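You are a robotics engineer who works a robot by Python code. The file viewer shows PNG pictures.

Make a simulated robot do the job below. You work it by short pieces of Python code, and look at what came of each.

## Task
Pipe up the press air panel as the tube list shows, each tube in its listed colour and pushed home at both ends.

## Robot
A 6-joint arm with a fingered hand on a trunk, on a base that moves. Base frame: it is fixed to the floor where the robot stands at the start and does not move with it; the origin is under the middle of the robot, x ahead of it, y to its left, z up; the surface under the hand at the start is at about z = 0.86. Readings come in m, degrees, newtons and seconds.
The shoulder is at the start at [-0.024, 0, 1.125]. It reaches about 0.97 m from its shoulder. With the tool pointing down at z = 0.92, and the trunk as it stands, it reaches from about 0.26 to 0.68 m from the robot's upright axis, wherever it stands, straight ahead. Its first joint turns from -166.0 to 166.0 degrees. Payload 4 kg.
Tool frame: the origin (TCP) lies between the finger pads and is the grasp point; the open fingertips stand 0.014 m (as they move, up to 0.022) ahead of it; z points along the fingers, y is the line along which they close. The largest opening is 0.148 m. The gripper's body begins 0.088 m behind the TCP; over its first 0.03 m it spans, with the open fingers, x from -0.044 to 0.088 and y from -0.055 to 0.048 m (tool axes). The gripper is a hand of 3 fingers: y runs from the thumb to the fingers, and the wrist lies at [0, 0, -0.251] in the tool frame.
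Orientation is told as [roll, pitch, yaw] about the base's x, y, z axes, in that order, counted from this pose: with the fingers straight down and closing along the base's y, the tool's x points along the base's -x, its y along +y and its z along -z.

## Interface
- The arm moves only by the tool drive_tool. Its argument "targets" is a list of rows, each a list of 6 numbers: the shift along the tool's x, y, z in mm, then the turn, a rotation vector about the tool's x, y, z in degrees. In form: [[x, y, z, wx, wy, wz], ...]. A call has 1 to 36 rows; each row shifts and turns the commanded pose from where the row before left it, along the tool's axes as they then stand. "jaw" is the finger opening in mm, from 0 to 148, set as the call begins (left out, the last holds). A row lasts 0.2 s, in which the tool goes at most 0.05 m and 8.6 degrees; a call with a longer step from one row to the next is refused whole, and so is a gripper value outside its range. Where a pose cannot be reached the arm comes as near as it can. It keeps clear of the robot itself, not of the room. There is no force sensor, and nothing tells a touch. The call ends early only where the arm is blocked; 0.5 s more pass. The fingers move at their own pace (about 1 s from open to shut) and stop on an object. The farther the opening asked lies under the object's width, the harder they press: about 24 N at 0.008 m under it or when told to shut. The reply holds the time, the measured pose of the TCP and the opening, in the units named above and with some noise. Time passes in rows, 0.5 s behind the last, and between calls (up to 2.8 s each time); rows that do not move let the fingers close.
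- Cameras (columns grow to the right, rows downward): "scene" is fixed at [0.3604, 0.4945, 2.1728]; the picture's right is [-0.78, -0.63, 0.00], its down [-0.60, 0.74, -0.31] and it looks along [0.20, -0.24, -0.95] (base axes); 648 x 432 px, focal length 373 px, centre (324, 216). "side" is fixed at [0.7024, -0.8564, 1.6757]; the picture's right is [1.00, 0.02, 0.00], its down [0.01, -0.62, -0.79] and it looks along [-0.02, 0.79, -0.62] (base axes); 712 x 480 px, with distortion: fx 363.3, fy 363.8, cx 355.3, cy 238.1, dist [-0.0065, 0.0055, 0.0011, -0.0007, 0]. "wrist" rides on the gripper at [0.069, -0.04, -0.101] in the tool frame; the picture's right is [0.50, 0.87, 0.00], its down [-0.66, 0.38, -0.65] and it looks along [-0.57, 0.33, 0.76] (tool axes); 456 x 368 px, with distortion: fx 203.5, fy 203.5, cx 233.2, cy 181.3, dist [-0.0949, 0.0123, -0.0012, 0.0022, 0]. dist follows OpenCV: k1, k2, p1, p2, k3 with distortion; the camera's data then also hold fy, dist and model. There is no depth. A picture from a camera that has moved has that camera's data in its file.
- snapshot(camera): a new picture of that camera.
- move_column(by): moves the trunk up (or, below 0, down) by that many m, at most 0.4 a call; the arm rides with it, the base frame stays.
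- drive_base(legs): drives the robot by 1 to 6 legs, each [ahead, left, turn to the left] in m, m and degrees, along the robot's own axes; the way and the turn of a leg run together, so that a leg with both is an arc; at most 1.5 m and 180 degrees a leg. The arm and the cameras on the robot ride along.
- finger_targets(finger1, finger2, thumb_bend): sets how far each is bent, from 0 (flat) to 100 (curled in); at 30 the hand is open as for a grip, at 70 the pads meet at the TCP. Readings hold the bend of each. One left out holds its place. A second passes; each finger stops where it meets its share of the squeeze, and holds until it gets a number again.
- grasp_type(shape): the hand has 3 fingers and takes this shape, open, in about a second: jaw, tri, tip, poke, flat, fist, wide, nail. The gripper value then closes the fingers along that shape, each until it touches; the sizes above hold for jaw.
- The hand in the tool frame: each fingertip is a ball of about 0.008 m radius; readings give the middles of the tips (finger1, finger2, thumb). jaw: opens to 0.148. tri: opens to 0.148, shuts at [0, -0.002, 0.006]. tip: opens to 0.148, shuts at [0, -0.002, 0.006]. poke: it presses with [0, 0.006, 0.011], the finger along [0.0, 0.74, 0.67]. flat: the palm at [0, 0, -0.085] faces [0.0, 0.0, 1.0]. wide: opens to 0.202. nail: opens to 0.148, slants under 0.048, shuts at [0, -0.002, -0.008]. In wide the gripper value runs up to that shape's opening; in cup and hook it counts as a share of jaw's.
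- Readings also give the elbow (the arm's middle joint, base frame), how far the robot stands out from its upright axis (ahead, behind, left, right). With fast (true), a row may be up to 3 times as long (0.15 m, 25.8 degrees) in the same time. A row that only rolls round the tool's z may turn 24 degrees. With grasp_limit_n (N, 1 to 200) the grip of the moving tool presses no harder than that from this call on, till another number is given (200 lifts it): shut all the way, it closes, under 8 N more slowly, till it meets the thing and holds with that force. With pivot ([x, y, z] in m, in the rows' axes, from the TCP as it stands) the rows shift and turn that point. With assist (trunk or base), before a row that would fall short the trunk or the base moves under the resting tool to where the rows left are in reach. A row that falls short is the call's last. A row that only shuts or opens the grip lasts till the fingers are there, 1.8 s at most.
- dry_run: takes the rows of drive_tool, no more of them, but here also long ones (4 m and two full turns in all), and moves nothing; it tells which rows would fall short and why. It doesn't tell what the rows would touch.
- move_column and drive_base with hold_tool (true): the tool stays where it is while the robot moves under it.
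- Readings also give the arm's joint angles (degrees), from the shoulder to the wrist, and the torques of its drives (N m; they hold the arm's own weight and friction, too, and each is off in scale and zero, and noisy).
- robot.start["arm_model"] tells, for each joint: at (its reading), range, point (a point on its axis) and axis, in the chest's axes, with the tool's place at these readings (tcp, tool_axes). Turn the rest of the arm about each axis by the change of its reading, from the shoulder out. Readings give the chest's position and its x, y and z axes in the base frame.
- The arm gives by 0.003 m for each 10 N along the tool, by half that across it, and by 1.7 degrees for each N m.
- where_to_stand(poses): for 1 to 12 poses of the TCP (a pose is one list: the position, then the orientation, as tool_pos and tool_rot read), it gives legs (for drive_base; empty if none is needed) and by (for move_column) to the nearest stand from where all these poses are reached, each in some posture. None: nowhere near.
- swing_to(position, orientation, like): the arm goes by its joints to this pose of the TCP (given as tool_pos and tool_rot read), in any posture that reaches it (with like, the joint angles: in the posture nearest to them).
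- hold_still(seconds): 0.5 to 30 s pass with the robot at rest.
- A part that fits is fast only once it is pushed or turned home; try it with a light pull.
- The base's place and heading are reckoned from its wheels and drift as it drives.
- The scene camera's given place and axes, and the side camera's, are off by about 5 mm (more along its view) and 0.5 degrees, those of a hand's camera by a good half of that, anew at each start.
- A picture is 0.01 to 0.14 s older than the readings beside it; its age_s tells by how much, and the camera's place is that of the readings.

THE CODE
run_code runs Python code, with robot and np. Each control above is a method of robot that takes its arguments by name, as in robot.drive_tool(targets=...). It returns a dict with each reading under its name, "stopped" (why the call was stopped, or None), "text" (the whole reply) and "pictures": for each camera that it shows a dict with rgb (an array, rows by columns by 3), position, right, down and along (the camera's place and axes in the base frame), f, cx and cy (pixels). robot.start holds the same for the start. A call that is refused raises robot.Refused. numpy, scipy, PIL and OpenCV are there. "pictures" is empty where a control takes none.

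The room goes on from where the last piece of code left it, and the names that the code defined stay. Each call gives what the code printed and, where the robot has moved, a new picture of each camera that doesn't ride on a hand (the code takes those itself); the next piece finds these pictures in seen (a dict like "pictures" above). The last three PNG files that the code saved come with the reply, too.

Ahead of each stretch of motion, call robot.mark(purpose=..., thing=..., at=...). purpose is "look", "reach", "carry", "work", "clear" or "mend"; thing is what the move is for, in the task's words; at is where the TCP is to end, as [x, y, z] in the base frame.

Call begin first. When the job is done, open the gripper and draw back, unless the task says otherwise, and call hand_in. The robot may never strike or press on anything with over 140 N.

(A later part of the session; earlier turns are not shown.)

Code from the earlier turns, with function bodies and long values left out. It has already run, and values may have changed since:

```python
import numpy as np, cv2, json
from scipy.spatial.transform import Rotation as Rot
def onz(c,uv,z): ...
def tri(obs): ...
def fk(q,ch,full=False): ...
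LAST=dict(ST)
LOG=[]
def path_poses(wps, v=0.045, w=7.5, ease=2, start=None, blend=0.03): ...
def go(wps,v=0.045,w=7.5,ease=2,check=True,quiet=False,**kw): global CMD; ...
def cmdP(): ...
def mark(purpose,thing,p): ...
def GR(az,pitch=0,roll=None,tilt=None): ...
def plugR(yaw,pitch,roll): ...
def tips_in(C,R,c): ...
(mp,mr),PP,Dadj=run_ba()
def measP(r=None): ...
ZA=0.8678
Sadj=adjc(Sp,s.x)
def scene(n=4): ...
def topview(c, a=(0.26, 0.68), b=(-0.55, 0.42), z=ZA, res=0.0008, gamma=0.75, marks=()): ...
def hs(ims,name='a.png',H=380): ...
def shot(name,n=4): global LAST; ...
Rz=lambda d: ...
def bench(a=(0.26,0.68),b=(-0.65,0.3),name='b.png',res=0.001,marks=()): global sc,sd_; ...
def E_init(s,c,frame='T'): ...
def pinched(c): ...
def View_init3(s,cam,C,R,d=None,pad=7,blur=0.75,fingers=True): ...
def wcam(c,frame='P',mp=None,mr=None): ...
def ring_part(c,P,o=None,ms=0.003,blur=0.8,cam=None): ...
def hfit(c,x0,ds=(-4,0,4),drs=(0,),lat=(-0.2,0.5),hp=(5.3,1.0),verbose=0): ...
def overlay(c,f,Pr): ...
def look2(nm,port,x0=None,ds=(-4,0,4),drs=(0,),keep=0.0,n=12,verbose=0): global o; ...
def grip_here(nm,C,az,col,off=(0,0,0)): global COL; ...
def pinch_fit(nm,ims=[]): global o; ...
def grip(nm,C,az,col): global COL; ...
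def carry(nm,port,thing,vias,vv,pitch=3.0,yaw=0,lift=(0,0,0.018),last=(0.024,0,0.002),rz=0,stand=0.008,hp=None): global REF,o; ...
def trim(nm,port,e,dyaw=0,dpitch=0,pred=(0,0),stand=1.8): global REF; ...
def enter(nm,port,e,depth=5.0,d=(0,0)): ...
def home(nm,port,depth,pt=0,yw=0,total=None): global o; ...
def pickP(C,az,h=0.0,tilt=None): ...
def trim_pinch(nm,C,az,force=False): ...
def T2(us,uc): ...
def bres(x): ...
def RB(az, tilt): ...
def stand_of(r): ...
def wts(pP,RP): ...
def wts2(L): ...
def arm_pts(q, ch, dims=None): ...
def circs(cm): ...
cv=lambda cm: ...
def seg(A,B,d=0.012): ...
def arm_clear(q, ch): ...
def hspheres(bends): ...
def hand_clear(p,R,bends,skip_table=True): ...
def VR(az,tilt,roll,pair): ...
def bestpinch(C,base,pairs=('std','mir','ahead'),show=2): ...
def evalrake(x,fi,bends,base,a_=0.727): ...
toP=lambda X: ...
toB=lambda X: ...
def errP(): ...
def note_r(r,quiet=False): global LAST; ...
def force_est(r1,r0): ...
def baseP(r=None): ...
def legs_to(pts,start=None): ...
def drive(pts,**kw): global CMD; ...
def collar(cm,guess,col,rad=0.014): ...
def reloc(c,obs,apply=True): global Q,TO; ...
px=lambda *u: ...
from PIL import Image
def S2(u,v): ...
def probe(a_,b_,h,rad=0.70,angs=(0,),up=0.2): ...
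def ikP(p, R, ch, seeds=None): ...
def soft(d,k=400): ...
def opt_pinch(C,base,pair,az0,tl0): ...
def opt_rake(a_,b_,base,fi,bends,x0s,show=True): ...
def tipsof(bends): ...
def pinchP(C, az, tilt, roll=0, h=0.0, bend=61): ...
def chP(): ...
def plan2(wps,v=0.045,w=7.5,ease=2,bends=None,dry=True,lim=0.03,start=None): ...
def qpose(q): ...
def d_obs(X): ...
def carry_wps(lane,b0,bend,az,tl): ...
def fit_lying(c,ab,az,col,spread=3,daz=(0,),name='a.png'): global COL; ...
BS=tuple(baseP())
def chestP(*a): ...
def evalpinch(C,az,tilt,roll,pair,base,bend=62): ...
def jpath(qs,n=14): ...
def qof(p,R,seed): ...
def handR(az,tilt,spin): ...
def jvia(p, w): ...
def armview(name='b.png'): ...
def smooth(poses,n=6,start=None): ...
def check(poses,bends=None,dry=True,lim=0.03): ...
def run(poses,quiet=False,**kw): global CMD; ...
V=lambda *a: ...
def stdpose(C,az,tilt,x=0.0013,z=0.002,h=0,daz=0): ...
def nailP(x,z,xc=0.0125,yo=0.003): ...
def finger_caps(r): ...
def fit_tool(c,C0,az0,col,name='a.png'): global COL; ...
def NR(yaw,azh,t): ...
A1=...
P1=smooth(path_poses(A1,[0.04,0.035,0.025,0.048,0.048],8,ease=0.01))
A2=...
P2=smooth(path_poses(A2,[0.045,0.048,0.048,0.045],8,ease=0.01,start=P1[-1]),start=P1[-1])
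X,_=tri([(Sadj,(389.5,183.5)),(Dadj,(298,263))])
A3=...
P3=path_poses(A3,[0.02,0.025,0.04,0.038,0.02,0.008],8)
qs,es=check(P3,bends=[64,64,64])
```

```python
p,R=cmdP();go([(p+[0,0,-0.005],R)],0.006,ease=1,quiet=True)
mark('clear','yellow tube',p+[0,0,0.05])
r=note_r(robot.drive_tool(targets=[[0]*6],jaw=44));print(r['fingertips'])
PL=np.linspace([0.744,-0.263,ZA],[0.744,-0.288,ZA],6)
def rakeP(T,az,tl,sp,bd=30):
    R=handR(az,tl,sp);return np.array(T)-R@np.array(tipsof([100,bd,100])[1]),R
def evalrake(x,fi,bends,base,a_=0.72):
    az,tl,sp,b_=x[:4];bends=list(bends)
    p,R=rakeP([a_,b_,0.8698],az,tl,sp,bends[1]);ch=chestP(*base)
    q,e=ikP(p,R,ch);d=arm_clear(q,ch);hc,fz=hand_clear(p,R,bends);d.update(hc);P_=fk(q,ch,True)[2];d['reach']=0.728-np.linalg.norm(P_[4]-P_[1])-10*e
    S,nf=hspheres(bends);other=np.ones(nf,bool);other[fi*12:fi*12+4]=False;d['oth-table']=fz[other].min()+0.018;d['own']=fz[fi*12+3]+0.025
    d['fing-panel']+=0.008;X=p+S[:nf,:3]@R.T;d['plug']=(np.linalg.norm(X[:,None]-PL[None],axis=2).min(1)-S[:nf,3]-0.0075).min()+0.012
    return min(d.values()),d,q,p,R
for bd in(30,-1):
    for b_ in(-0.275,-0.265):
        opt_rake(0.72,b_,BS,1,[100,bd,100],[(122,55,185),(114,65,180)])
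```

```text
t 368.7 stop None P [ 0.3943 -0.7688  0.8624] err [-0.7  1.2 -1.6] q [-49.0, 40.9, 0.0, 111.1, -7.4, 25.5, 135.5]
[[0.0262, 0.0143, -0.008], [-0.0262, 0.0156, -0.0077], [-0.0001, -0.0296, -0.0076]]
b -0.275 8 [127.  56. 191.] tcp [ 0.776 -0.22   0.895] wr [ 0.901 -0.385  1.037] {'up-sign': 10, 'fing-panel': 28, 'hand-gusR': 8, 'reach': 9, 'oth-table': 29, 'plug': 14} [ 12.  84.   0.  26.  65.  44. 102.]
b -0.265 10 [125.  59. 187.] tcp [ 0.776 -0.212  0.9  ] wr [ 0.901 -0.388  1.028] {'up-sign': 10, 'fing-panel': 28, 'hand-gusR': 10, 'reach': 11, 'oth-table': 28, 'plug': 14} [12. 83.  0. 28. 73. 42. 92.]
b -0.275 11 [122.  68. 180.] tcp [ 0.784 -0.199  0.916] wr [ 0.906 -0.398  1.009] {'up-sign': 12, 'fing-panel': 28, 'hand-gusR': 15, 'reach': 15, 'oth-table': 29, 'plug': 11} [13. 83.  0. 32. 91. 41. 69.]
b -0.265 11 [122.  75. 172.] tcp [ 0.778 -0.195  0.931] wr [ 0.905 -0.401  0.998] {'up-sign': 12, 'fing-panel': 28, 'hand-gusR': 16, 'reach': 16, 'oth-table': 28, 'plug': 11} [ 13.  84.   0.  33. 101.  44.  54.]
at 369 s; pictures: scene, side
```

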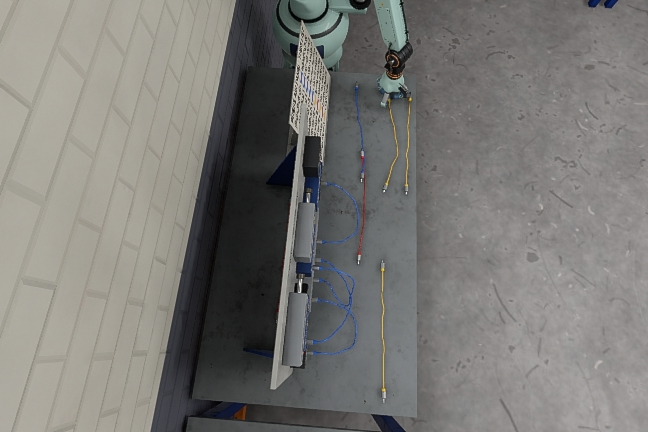

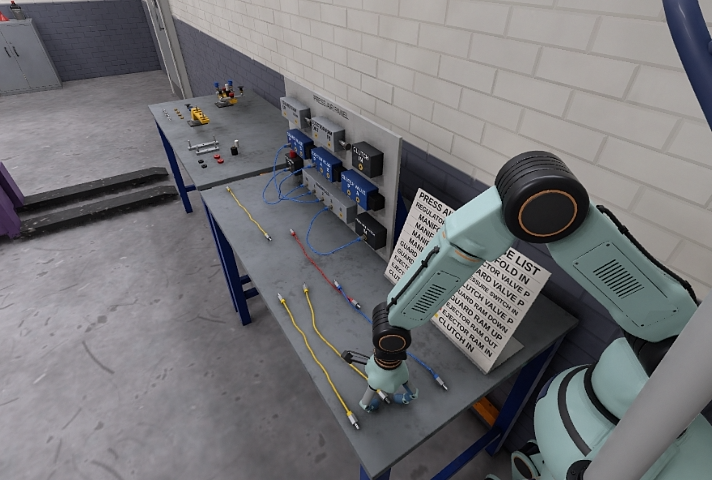

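```python
RB_=[61,30,45]
T0_=V(0.721,-0.267,0.8698);o0=(125.5,58,188)
ph,Rh=rakeP(T0_+[0.008,0,0.045],*o0);qh=qof(ph,Rh,[12,80,0,30,73,42,92])
p,R=cmdP();q0=qof(p,R,LAST['joint angles']);q1=qof(p+[0,0.004,0.05],R,q0)
q2=jvia([0.56,-0.66,1.19],(0,42,140));q3=jvia([0.75,-0.52,1.26],(22,46,140));q4=jvia([0.835,-0.30,1.07],(55,40,115))
for q in(q0,q1,q2,q3,q4,qh):print(np.round(q))
wps=jpath([q0,q1,q2,q3,q4,qh],18);v=[0.025]+[0.048]*15+[0.04,0.028]
PR=path_poses(wps,v,8.3);qs,es=check(PR,bends=[58,58,58]);check(PR[-1:],bends=RB_,dry=False)
PD=path_poses([rakeP(T0_+[0,0,0.012],*o0),rakeP(T0_,*o0)],[0.014,0.006],6,ease=1,start=PR[-1])
def sweep_wps(T0_,o0,T1,o1,n=8):
    W=[]
    for s_ in np.linspace(0,1,n+1)[1:]:
        T=T0_+(T1-T0_)*s_;T[1]=T0_[1]+(T1[1]-T0_[1])*s_**2;W.append(rakeP(T,*(V(*o0)+(V(*o1)-V(*o0))*s_)))
    return W
for o1 in[(100,46,130),(98,42,120),(102,50,140)]:
    PS_=path_poses(sweep_wps(T0_,o0,V(0.845,-0.252,0.8698),o1),0.014,5,ease=2,start=PD[-1])
    _q=LAST['joint angles'];LAST['joint angles']=list(qh);print(o1);qs,es=check(PD+PS_,bends=RB_,dry=False);LAST['joint angles']=_q;print(len(PD))
```

```text
[-49.  40.   0. 111.  -8.  25. 136.]
[-49.  34.   0. 112.  -6.  31. 134.]
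[-25.  -5.   0. 117.   0.  42. 140.]
[  7.   3.   0.  99.  22.  46. 140.]
[ 16.  47.   0.  66.  55.  40. 115.]
[13. 77.  0. 32. 69. 44. 96.]
n 29 maxerr 0.0 qmin [-49.  -4.   0.  32.  -7.  26.  96.] qmax [ 16.  77.   0. 116.  69.  46. 140.] dq [7. 7. 0. 8. 6. 3. 5.]
{'fing-table': (-5, 0), 'wr-wall': (14, 24), 'fing-gusR': (29, 24), 'up-sign': (12, 28), 'hand-gusR': (27, 28)} q end [13. 77.  0. 32. 69. 44. 96.]
every row is in reach
n 1 maxerr 0.0 qmin [13. 77.  0. 32. 69. 44. 96.] qmax [13. 77.  0. 32. 69. 44. 96.] dq [62. 36.  0. 79. 76. 18. 40.]
{'up-sign': (12, 0), 'fing-panel': (29, 0), 'hand-gusR': (27, 0)} q end [13. 77.  0. 32. 69. 44. 96.]
(100, 46, 130)
n 18 maxerr 0.0 qmin [11. 73.  0. 27. 33. 28. 78.] qmax [13. 83.  0. 40. 70. 43. 96.] dq [0. 2. 0. 3. 7. 2. 4.]
{'up-sign': (4, 17), 'fing-panel': (21, 4), 'hand-gusR': (10, 5), 'fing-table': (1, 15)} q end [11. 76.  0. 31. 33. 29. 86.]
6
(98, 42, 120)
n 20 maxerr 0.0002 qmin [ 9. 73.  0. 12. 18. 30. 80.] qmax [13. 84.  0. 39. 70. 43. 96.] dq [0. 3. 0. 7. 7. 4. 4.]
{'up-sign': (-5, 19), 'fing-panel': (21, 4), 'hand-gusR': (10, 5), 'fing-table': (1, 15), 'fore-sign': (26, 19)} q end [ 9. 84.  0. 12. 18. 40. 94.]
6
(102, 50, 140)
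n 16 maxerr 0.0 qmin [12. 73.  0. 27. 50. 26. 74.] qmax [13. 83.  0. 41. 71. 43. 96.] dq [0. 2. 0. 4. 5. 3. 5.]
{'up-sign': (10, 5), 'fing-panel': (21, 4), 'hand-gusR': (10, 5), 'fing-table': (1, 13)} q end [13. 74.  0. 37. 50. 26. 77.]
6
at 370 s; pictures: scene, side
```

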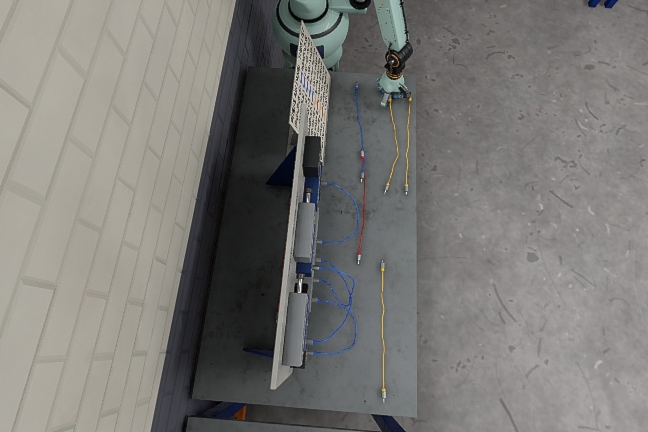

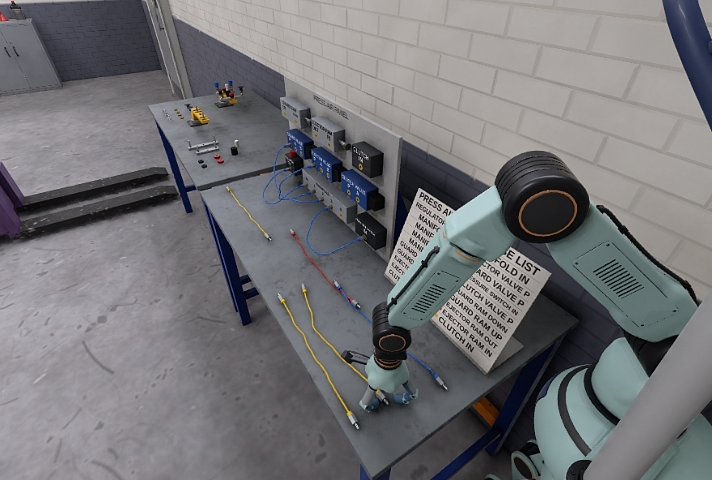

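```python
mark('reach','red tube (behind the panel)',rakeP(T0_,*o0)[0])
run(PR,grasp_limit_n=200)
r=note_r(robot.finger_targets(finger1=61,finger2=30,thumb_bend=45));print(r['fingertips'],r['bend'])
c=shot('r2hov',6);p,R=measP();print('f2 tip',np.round(p+R@LAST['fingertips'][1],4))
x,im1=fit_lying(c,(0.744,-0.2693),-90,'red',spread=1.5)
hs([im1,(255*(c['rgb']/255.)**0.7).astype(np.uint8)],H=700);armview()
```

```text
t 375.6 stop None P [ 0.7845 -0.2145  0.9446] err [-0.4 -1.4  0.3] q [12.7, 76.8, 0.0, 33.5, 69.2, 42.9, 95.6]
t 376.9 stop None P [ 0.7846 -0.2146  0.9448] err [-0.3 -1.4  0.5] q [12.7, 76.7, 0.0, 33.7, 69.3, 42.9, 95.4]
[[0.0167, 0.0099, 0.0017], [-0.0416, 0.024, 0.003], [-0.0002, -0.0452, 0.002]] [65.0, 49.0, 44.0]
f2 tip [ 0.7521 -0.246   0.927 ]
[ 745.  -270.   867.8  -89.7    0.1    2. ] 0.21
[ 745.  -270.   867.7  -90.2   -0.2    1.6] 0.21
[ 745.  -270.   867.8  -89.6    0.2    1.6] 0.21
at 377 s; pictures: scene, side, a.png, b.png
```

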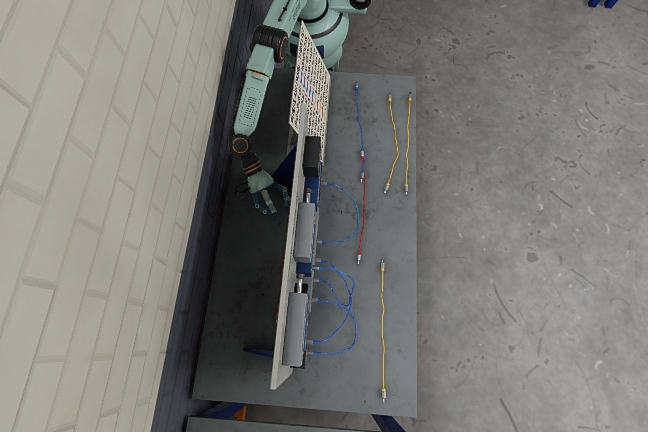

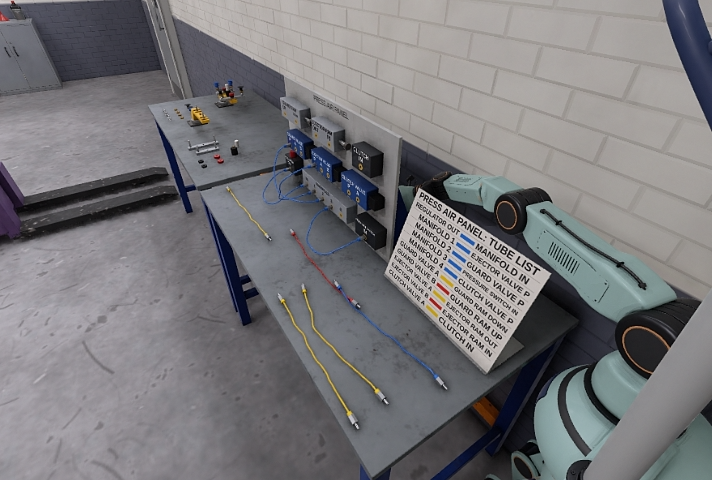

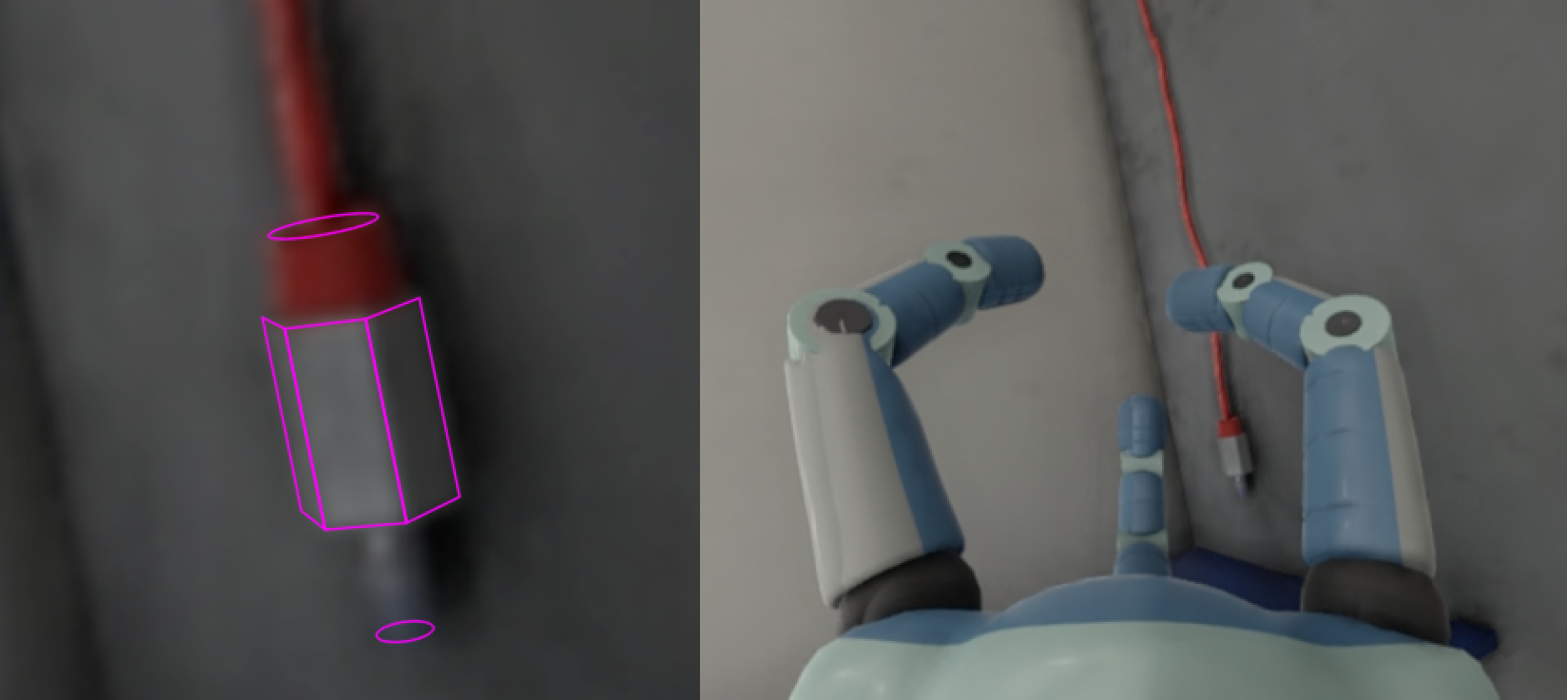

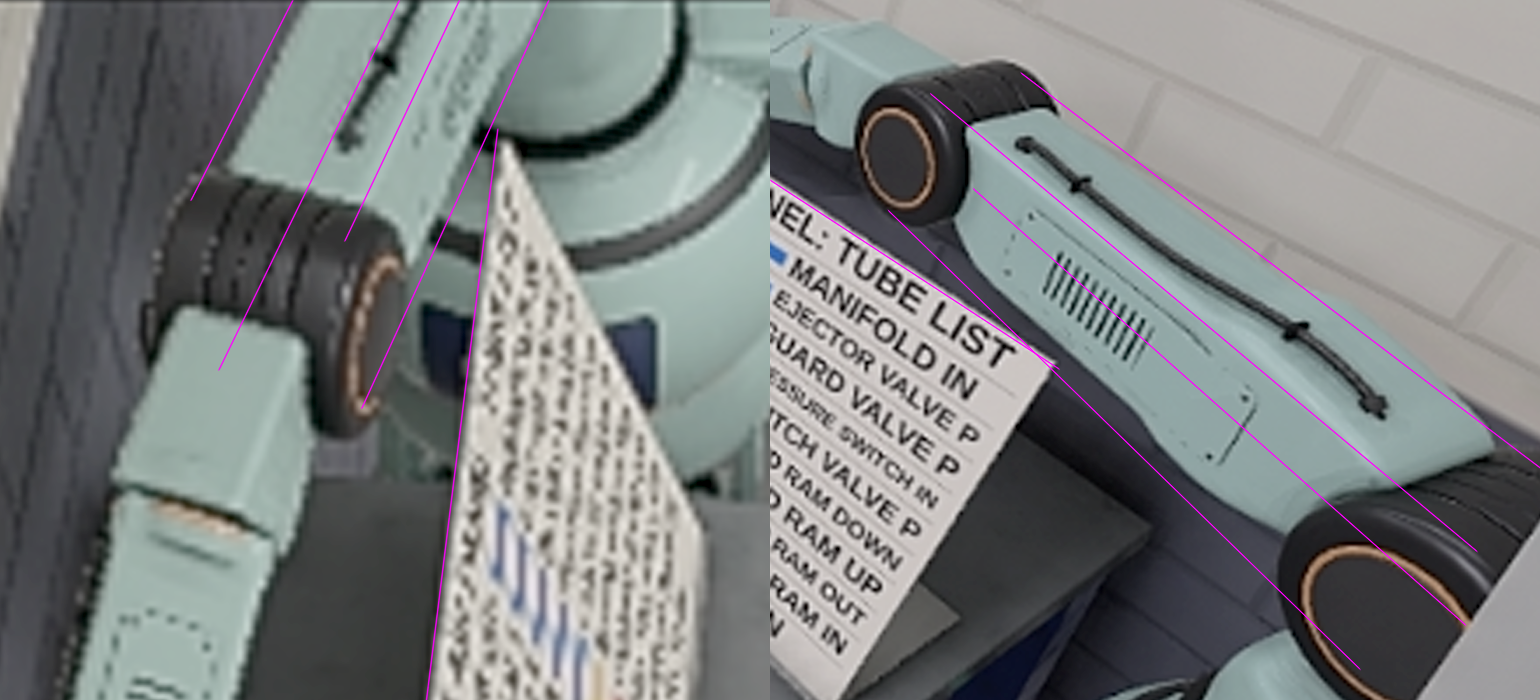

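```python
r=robot.snapshot(camera='wrist');print(r['text'][:900]);print(LOG[-2]['text'][:500]);print(LOG[-1]['text'][:500])
```

```text
taken
time: 375.6
tool_pos: [0.7981, 0.2899, 0.9446]
tool_rot: [-57.3, -6.7, -117.7]
opening: 0.0428
shape: nail
bend: [62.0, 62.0, 51.0]
fingertips: [[0.0262, 0.0143, -0.008], [-0.0262, 0.0156, -0.0077], [-0.0001, -0.0296, -0.0076]]
joint angles: [12.7, 76.8, 0.0, 33.5, 69.2, 42.9, 95.6]
joint torques: [1.05, -26.48, -1.17, -7.73, 0.64, -0.05, 0.13]
elbow: [1.0946, -0.104, 1.1859]
joints allow a turn about the tool's z of: [70.0, -260.0]
trunk travel left (down, up): [-0.313, 0.004]
robot x, y, headi
time: 376.9
tool_pos: [0.7982, 0.2899, 0.9448]
tool_rot: [-57.5, -6.7, -117.6]
opening: 0.0423
shape: fingers
bend: [65.0, 49.0, 44.0]
fingertips: [[0.0167, 0.0099, 0.0017], [-0.0416, 0.024, 0.003], [-0.0002, -0.0452, 0.002]]
joint angles: [12.7, 76.7, 0.0, 33.7, 69.3, 42.9, 95.4]
joint torques: [0.82, -25.72, -1.23, -7.84, 0.63, 0.01, 0.13]
elbow: [1.0946, -0.104, 1.1859]
trunk travel left (down, up): [-0.313, 0.004]
robot x, y, heading: [1.21, -0.4624, 121.1]
stands out: [0.89, 0.26, 0.335, 0.
at 377 s; pictures: none, as the robot has not moved
```

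```python
r=note_r(robot.finger_targets(finger1=61,finger2=30,thumb_bend=45));print(r['fingertips'],r['bend'])
```

```text
t 378.2 stop None P [ 0.7845 -0.2147  0.9448] err [-0.4 -1.5  0.5] q [12.7, 76.7, 0.0, 33.7, 69.3, 42.9, 95.4]
[[0.0215, 0.012, 0.0062], [-0.0625, 0.0359, 0.0079], [0.0, -0.0546, 0.0062]] [61.0, 35.0, 45.0]
at 378 s; pictures: scene, side
```

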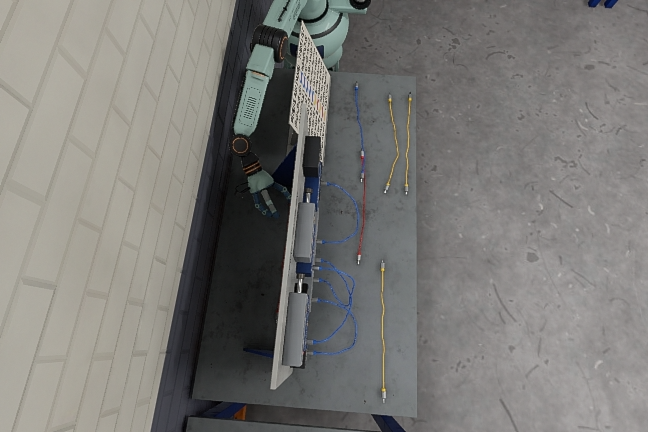

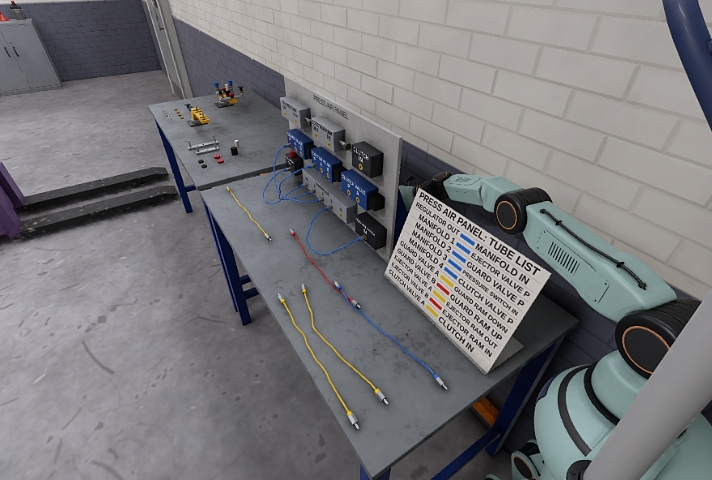

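```python
T0_=V(0.722,-0.267,0.8698);e=errP()*[1,1,0]*0.5
wps=[rakeP(T0_-e+[0,0,0.018],*o0),rakeP(T0_-e+[0,0,0.005],*o0)];PD=path_poses(wps,[0.012,0.006],6,ease=1);check(PD,bends=RB_);r0=LAST
run(PD);c=shot('r2dn',6);p,R=measP();print(LAST['bend'],'f2 tip',np.round(p+R@LAST['fingertips'][1],4),np.round(force_est(LAST,r0),1))
hs([(255*(c['rgb']/255.)**0.7).astype(np.uint8)[150:310,160:340]],H=800);armview()
```

```text
n 6 maxerr 0.0 qmin [12. 78.  0. 27. 69. 43. 95.] qmax [13. 83.  0. 32. 70. 43. 96.] dq [0. 1. 0. 2. 0. 1. 0.]
{'up-sign': (10, 5), 'fing-panel': (22, 3), 'hand-gusR': (12, 5), 'fing-table': (6, 5)} q end [12. 83.  0. 27. 69. 43. 96.]
every row is in reach
t 379.7 stop None P [ 0.7779 -0.2126  0.9049] err [-0.2 -0.2  0.6] q [12.0, 82.8, 0.0, 27.6, 69.3, 42.3, 95.7]
[61.0, 30.0, 45.0] f2 tip [ 0.7219 -0.2652  0.874 ] [ 0.2 -0.   0.3]
at 380 s; pictures: scene, side, a.png, b.png
```

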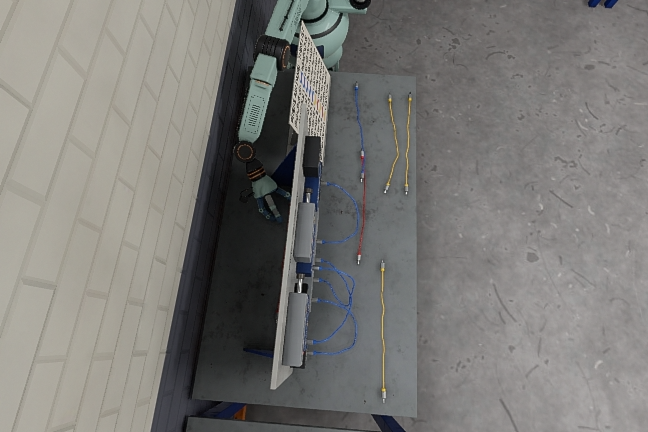

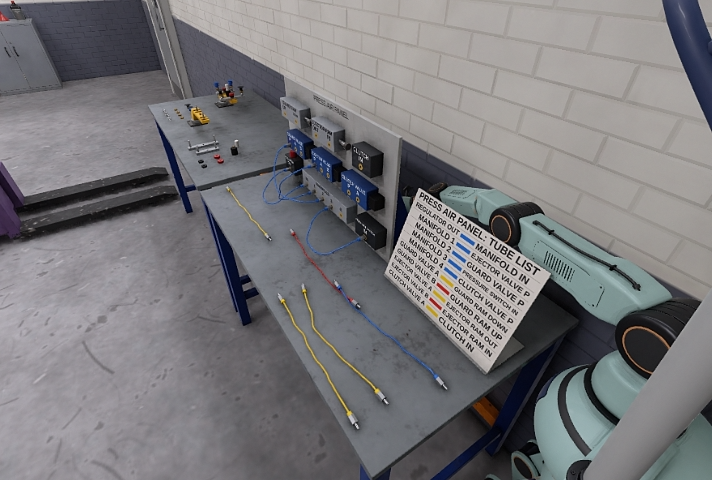

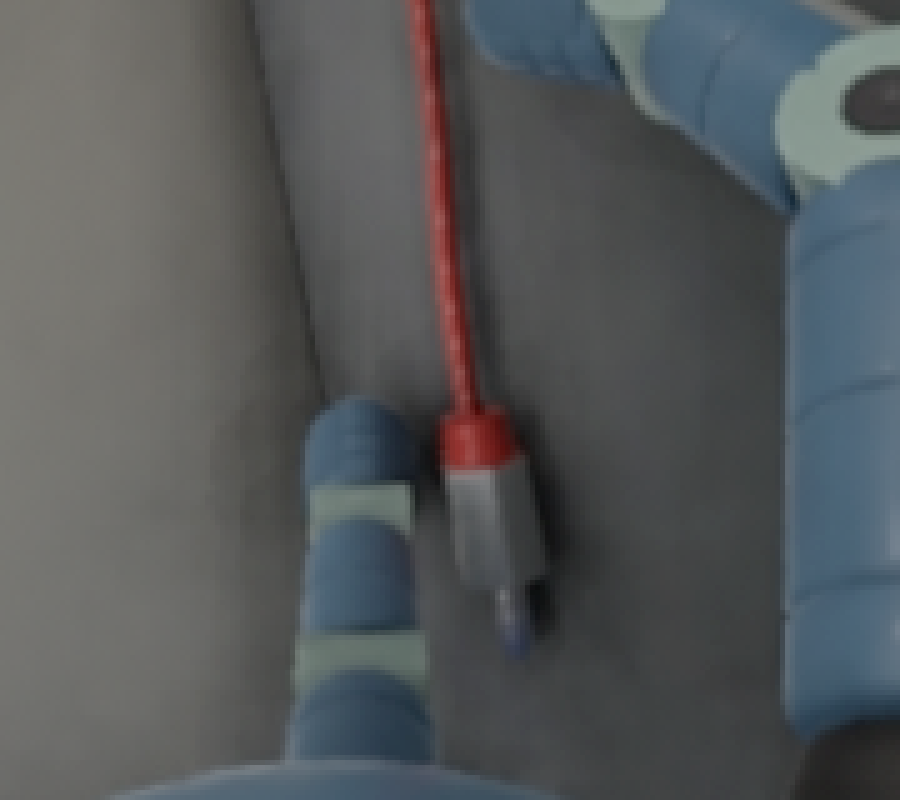

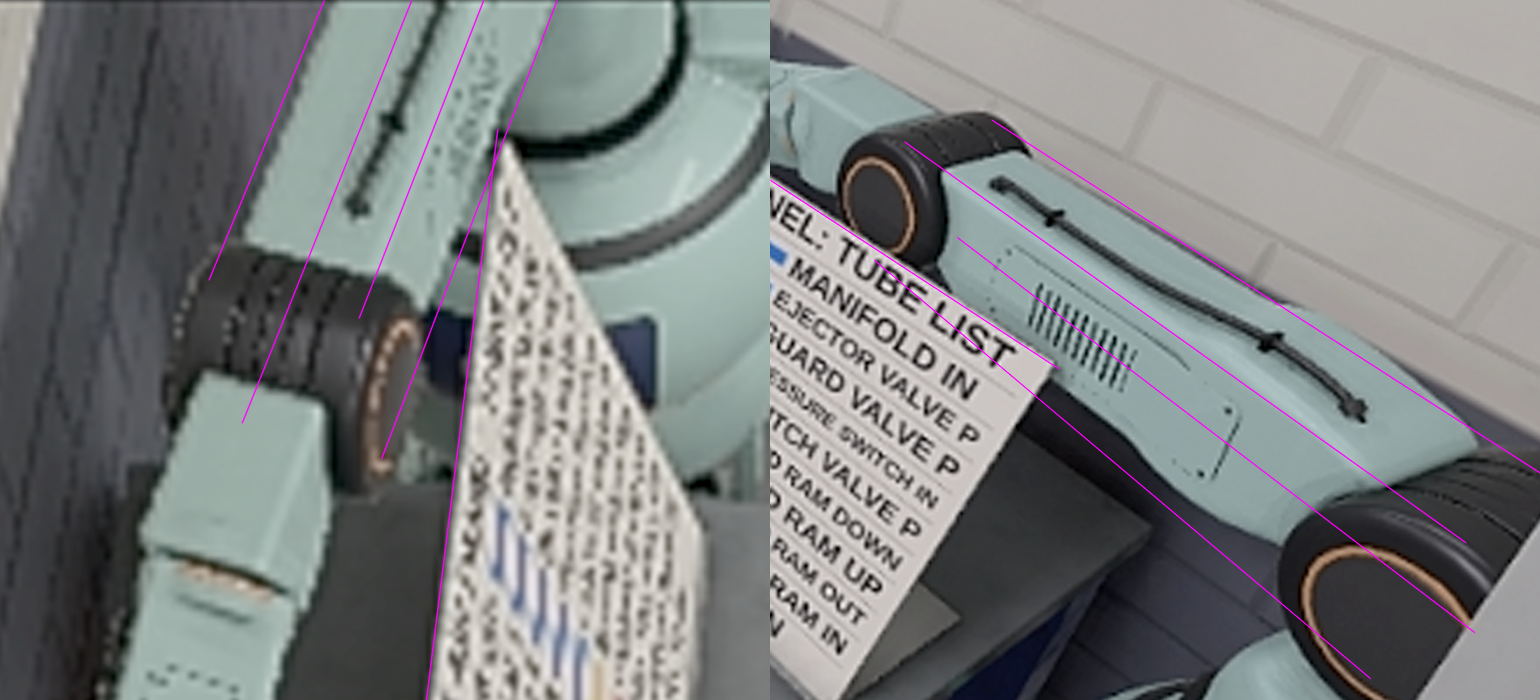

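```python
T0_=V(0.724,-0.2685,0.8705);T1_=V(0.848,-0.259,0.8705);o1=(102,50,140)
PS_=path_poses([rakeP(T0_,*o0)]+sweep_wps(T0_,o0,T1_,o1),[0.005]+[0.012]*8,5,ease=2);check(PS_,bends=RB_)
mark('work','red tube (sweep its plug out of the corner)',toP(PS_[-1][0]));r0=LAST
run(PS_);c=shot('r2sw',6);p,R=measP();print(LAST['bend'],'f2 tip',np.round(p+R@LAST['fingertips'][1],4),np.round(force_est(LAST,r0),1))
hs([(255*(c['rgb']/255.)**0.7).astype(np.uint8)],H=900)
sc=scene(6);Image.fromarray(topview(sc,a=(0.70,1.03),b=(-0.5,0.2),res=0.0006,gamma=0.55)).save('b.png')
```

```text
n 12 maxerr 0.0 qmin [12. 71.  0. 27. 54. 25. 71.] qmax [13. 83.  0. 43. 72. 43. 95.] dq [0. 2. 0. 4. 5. 2. 5.]
{'up-sign': (10, 0), 'fing-panel': (23, 0), 'hand-gusR': (11, 1), 'fing-table': (2, 9)} q end [13. 72.  0. 42. 54. 25. 73.]
every row is in reach
t 382.5 stop None P [ 0.8648 -0.2079  0.936 ] err [-1.5  0.8  2. ] q [12.8, 71.5, 0.0, 41.8, 54.2, 24.4, 72.5]
[61.0, 30.0, 45.0] f2 tip [ 0.8459 -0.2581  0.8713] [ 0.4  3.4 -1.9]
at 383 s; pictures: scene, side, a.png, b.png
```

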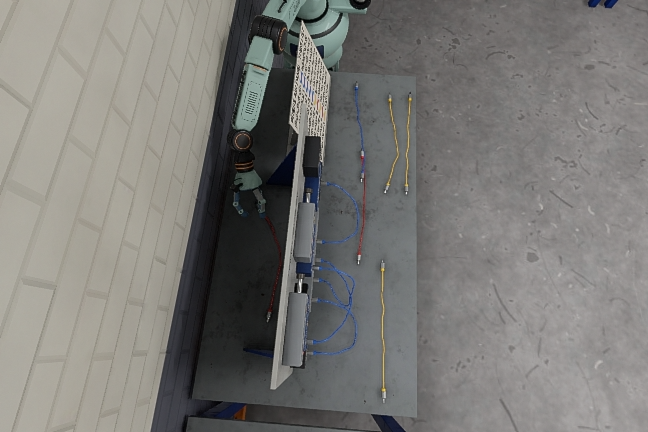

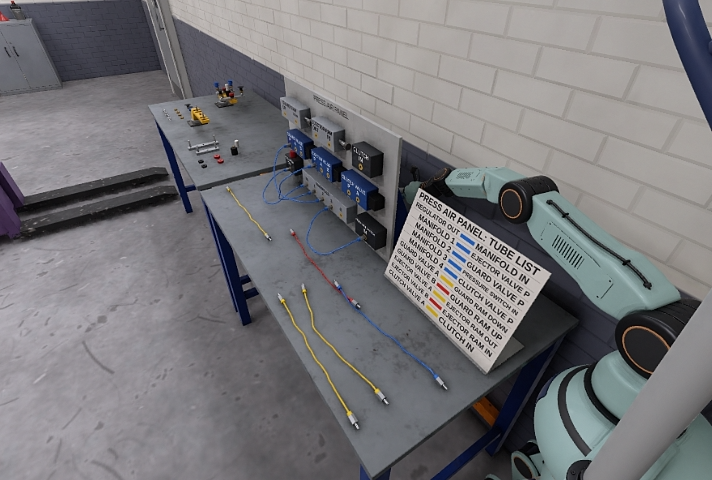

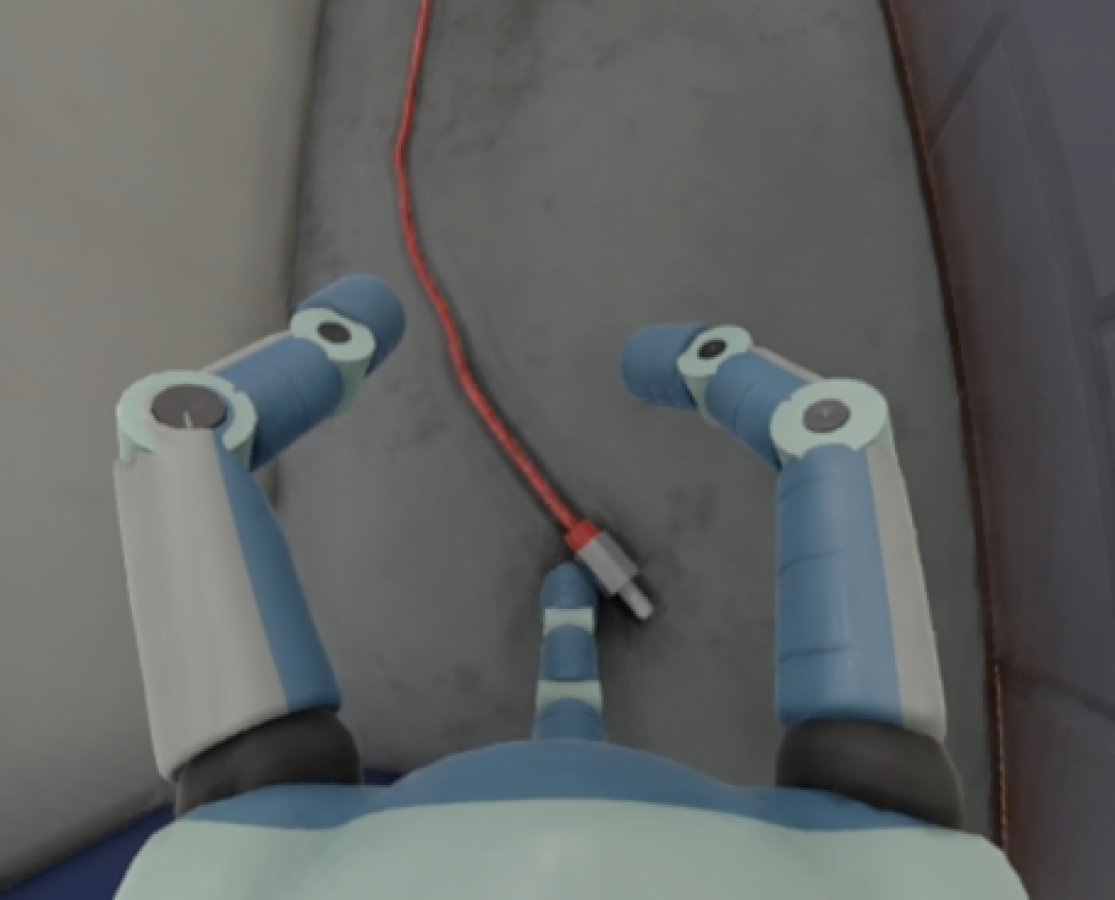

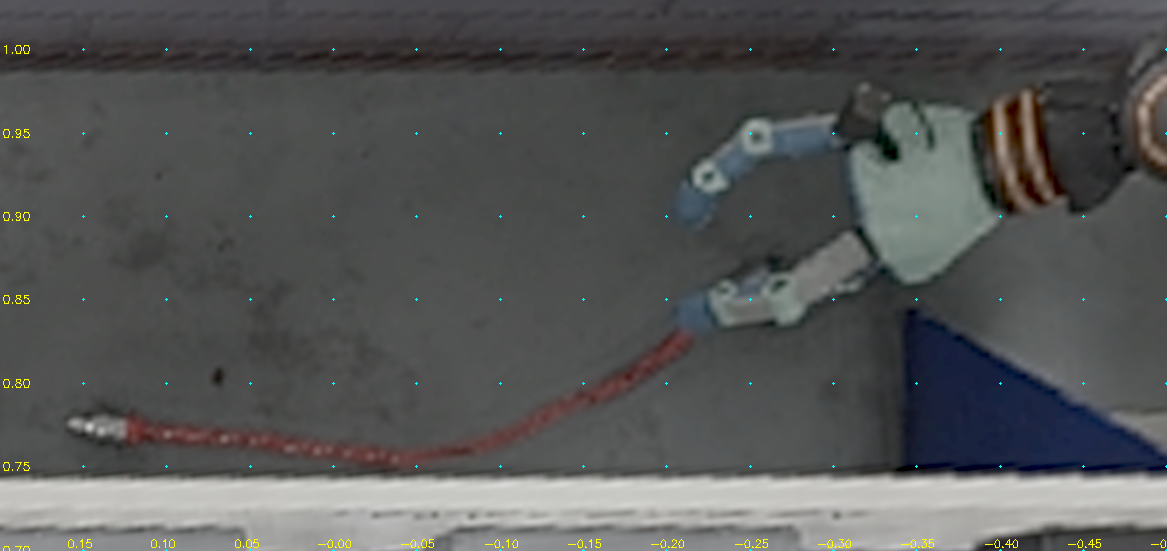

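```python
cw=wcam(c);g=onz(cw,(589/2.446-.3,541/2.446-.3),ZA);print(g)
x,im1=fit_lying(c,g,-52,'red',spread=1.5,daz=(-5,5));XR=x.copy()
Ch=x[:3]*1e-3+plugR(x[3],0,0)@[0.007,0,0];Ch[2]=0.8725
for az in(108,113,118,123):
    for tl in(28,32,37,42):
        for ro in(0,):
            m,d,q=evalpinch(Ch,az,tl,ro,'std',BS)
            if m>-0.008:print(az,tl,ro,round(m*1e3),{k:round(v*1e3) for k,v in d.items() if v<0.025},np.round(q))
```

```text
[ 0.8542 -0.2425  0.8678]
[ 854.2 -243.7  868.   -49.9    0.2   27.4] 0.28
[ 854.2 -243.8  868.2  -49.8    0.9   27.7] 0.29
[ 854.  -243.6  867.5  -50.2   -0.1   27.7] 0.29
108 28 0 -2 {'up-sign': 9, 'hand-gusR': -2, 'reach': 7} [ 12.  90.   0.   2.  17.  60. -35.]
108 32 0 2 {'up-sign': 11, 'hand-gusR': 2, 'reach': 19} [ 12.  75.   0.  35.  26.  40. -47.]
108 37 0 6 {'up-sign': 14, 'hand-gusR': 6} [ 13.  72.   0.  44.  38.  32. -59.]
108 42 0 10 {'up-sign': 17, 'hand-gusR': 10} [ 14.  71.   0.  50.  54.  27. -75.]
113 32 0 9 {'up-sign': 14, 'wr-wall': 24, 'hand-gusR': 9, 'reach': 12} [ 13.  78.   0.  29.  28.  45. -52.]
113 37 0 13 {'up-sign': 17, 'wr-wall': 17, 'hand-gusR': 13, 'reach': 24} [ 14.  75.   0.  39.  39.  37. -63.]
113 42 0 11 {'up-sign': 20, 'wr-wall': 11, 'hand-gusR': 16} [ 15.  73.   0.  46.  52.  33. -77.]
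118 32 0 1 {'up-sign': 17, 'wr-wall': 13, 'hand-gusR': 18, 'reach': 1} [ 14.  86.   0.  12.  27.  55. -53.]
118 37 0 4 {'up-sign': 20, 'wr-wall': 4, 'hand-gusR': 21, 'reach': 15} [ 15.  78.   0.  32.  38.  44. -66.]
118 42 0 -3 {'up-sign': 23, 'wr-wall': -3, 'hand-gusR': 23, 'reach': 25} [ 16.  76.   0.  40.  50.  39. -78.]
123 37 0 -8 {'up-sign': 23, 'wr-wall': -8, 'reach': 5} [ 16.  85.   0.  17.  36.  53. -66.]
at 383 s; pictures: a.png
```

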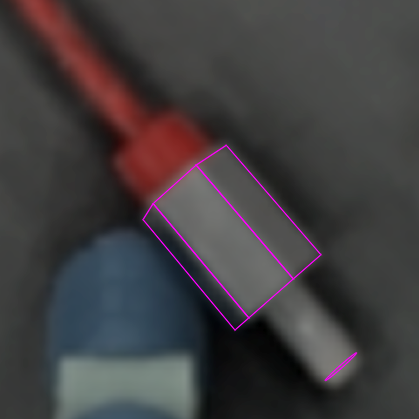

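```python
p,R=cmdP();CR=XR[:3]*1e-3+plugR(XR[3],0,0)@[0.0065,0,0];CR[2]=0.8725
ph,Rh=pinchP(CR,117,37,0,h=0.035)
w0=[(p+[-0.003,-0.003,0.006],R),(p+[0,-0.012,0.035],R)];P0=path_poses(w0,[0.008,0.02],ease=1);check(P0,bends=RB_,dry=False)
w1=[(V(0.872,-0.25,0.975),handR(106,46,95)),(V(0.872,-0.262,0.955),handR(112,41,45)),(ph+[0,0,0.012],handR(117,37,8)),(ph,Rh)]
P1=path_poses(w1,[0.03,0.03,0.03,0.012],8.4,ease=1.5,start=P0[-1]);qs,es=check(P0+P1,bends=[61,61,100]);check(P0+P1[:8],bends=[61,45,70],dry=False)
if es.max()<0.001:
    mark('reach','red tube (behind the panel)',pinchP(CR,117,37,0)[0])
    run(P0,True);r=note_r(robot.finger_targets(finger1=61,finger2=61,thumb_bend=100),True);print(r['bend'])
    run(P1);print(LAST['bend'],LAST['fingertips'])
    c=shot('r2h2',6);hs([(255*(c['rgb']/255.)**0.7).astype(np.uint8)],H=900,name='b.png')
    x,im1=fit_lying(c,XR[:2]*1e-3,XR[3],'red',spread=3,daz=(-8,0,8))
```

```text
n 4 maxerr 0.0 qmin [13. 65.  0. 43. 54. 24. 70.] qmax [13. 71.  0. 50. 56. 24. 72.] dq [0. 3. 0. 3. 1. 0. 1.]
{'up-sign': (13, 0), 'fing-table': (4, 0)} q end [13. 65.  0. 50. 56. 24. 70.]
n 24 maxerr 0.0 qmin [ 13.  61.   0.  37.  38.  24. -65.] qmax [16. 73.  0. 54. 57. 43. 72.] dq [0. 3. 0. 3. 2. 1. 8.]
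{'up-sign': (13, 0), 'wr-wall': (5, 19), 'hand-gusR': (20, 19)} q end [ 15.  73.   0.  37.  38.  43. -65.]
every row is in reach
n 12 maxerr 0.0 qmin [13. 61.  0. 43. 52. 24. 13.] qmax [15. 71.  0. 54. 57. 31. 72.] dq [0. 3. 0. 3. 1. 1. 8.]
{'up-sign': (13, 0), 'fing-table': (24, 0), 'wr-wall': (14, 11)} q end [15. 62.  0. 54. 52. 31. 13.]
[61.0, 56.0, 77.0]
t 389.7 stop None P [ 0.8626 -0.2615  0.9051] err [-1.9 -0.8  0.3] q [14.8, 72.8, 0.0, 37.3, 37.8, 42.7, -64.9]
[61.0, 61.0, 100.0] [[0.0215, 0.012, 0.0062], [-0.0213, 0.0139, 0.0062], [0.0006, 0.0283, -0.038]]
[ 853.6 -245.   867.6  -50.5    0.6   31.2] 0.37
[ 853.6 -245.3  867.8  -49.9   -0.    31.1] 0.37
[ 853.5 -245.4  867.8  -49.6   -0.3   30.1] 0.37
at 390 s; pictures: scene, side, b.png, a.png
```

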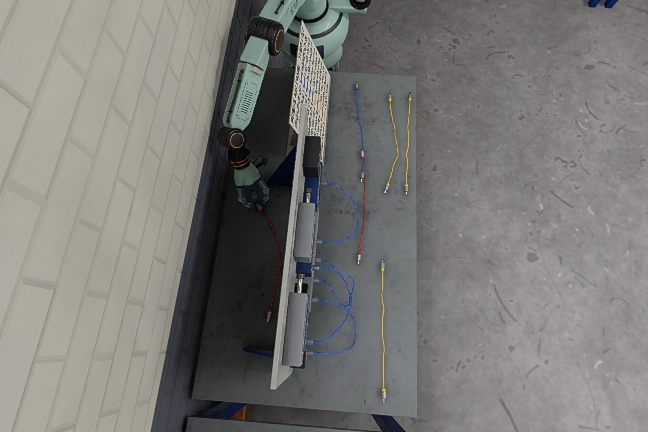

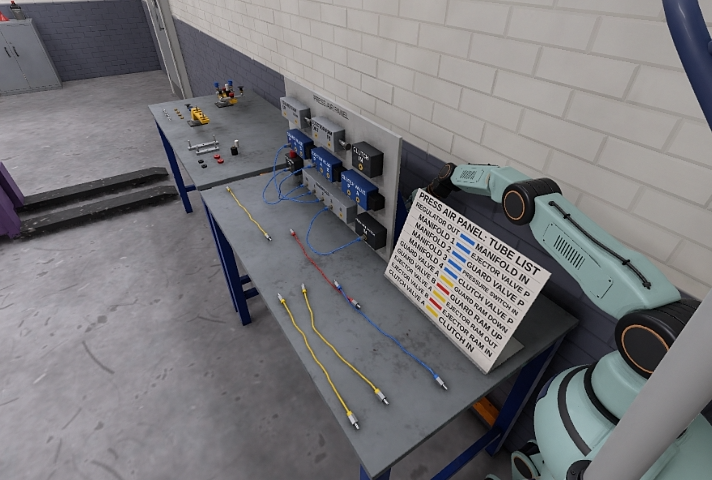

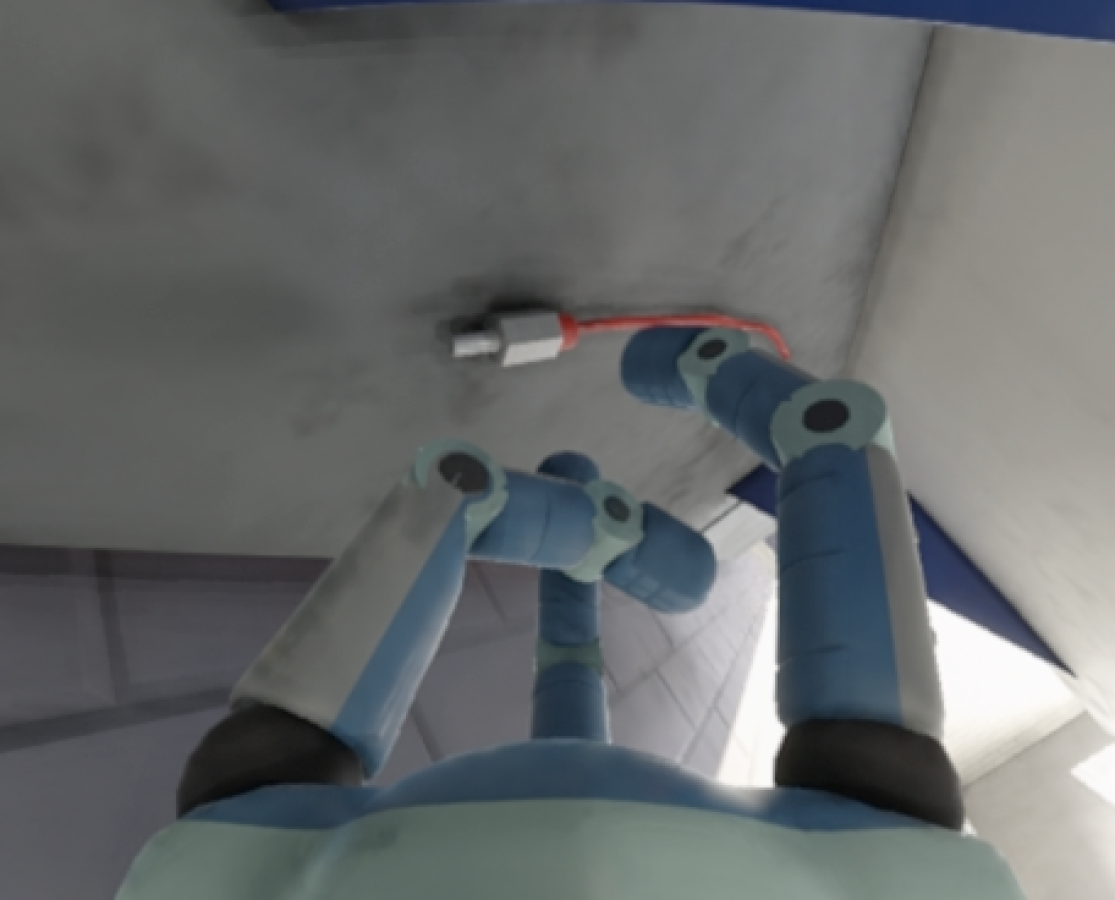

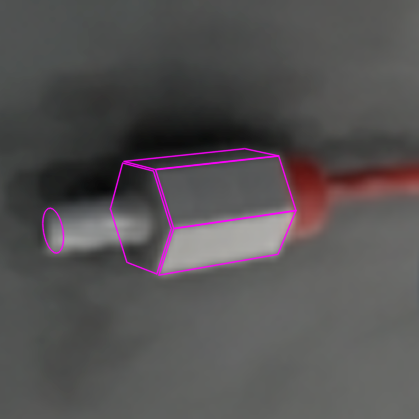

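```python
XR=x.copy();Cp=XR[:3]*1e-3;Cp[2]=ZA;Rp=plugR(XR[3],0,0)
CR=Cp+Rp@[0.0062,0,0.0043];pt,Rt=pinchP(CR,117.5,37,0);e=errP()*[1,1,0]*0.5
PD=path_poses([(pt-e+[0,0,0.008],Rt),(pt-e,Rt)],[0.014,0.006],6,ease=1);check(PD,dry=False);run(PD)
c=shot('r2d2',6);x,im1=fit_lying(c,Cp,XR[3],'red',spread=1);print(tips_in(x[:3]*1e-3,plugR(x[3],0,0),c))
hs([im1,(255*(c['rgb']/255.)**0.7).astype(np.uint8)[80:240,160:340]],H=600)
```

```text
n 5 maxerr 0.0 qmin [ 15.  74.   0.  34.  38.  42. -67.] qmax [ 15.  77.   0.  37.  39.  43. -65.] dq [0. 1. 0. 1. 0. 0. 1.]
{'up-sign': (20, 0), 'wr-wall': (6, 3), 'hand-gusR': (20, 4), 'fing-table': (3, 4)} q end [ 15.  77.   0.  34.  39.  42. -67.]
t 391.2 stop None P [ 0.863  -0.2605  0.8703] err [-1.6  1.2  0.9] q [14.8, 77.2, 0.0, 34.1, 38.8, 42.1, -66.5]
[ 853.8 -245.   867.4  -49.6   -0.4   31.3] 0.53
[ 853.7 -246.1  867.8  -51.     0.4   31.1] 0.54
[ 853.9 -244.8  867.4  -50.9   -0.1   32. ] 0.54
[[  0.5 -21.5   4.4]
 [  8.5  20.6   5.7]
 [ 18.3  -4.2  49.6]]
at 391 s; pictures: scene, side, a.png
```

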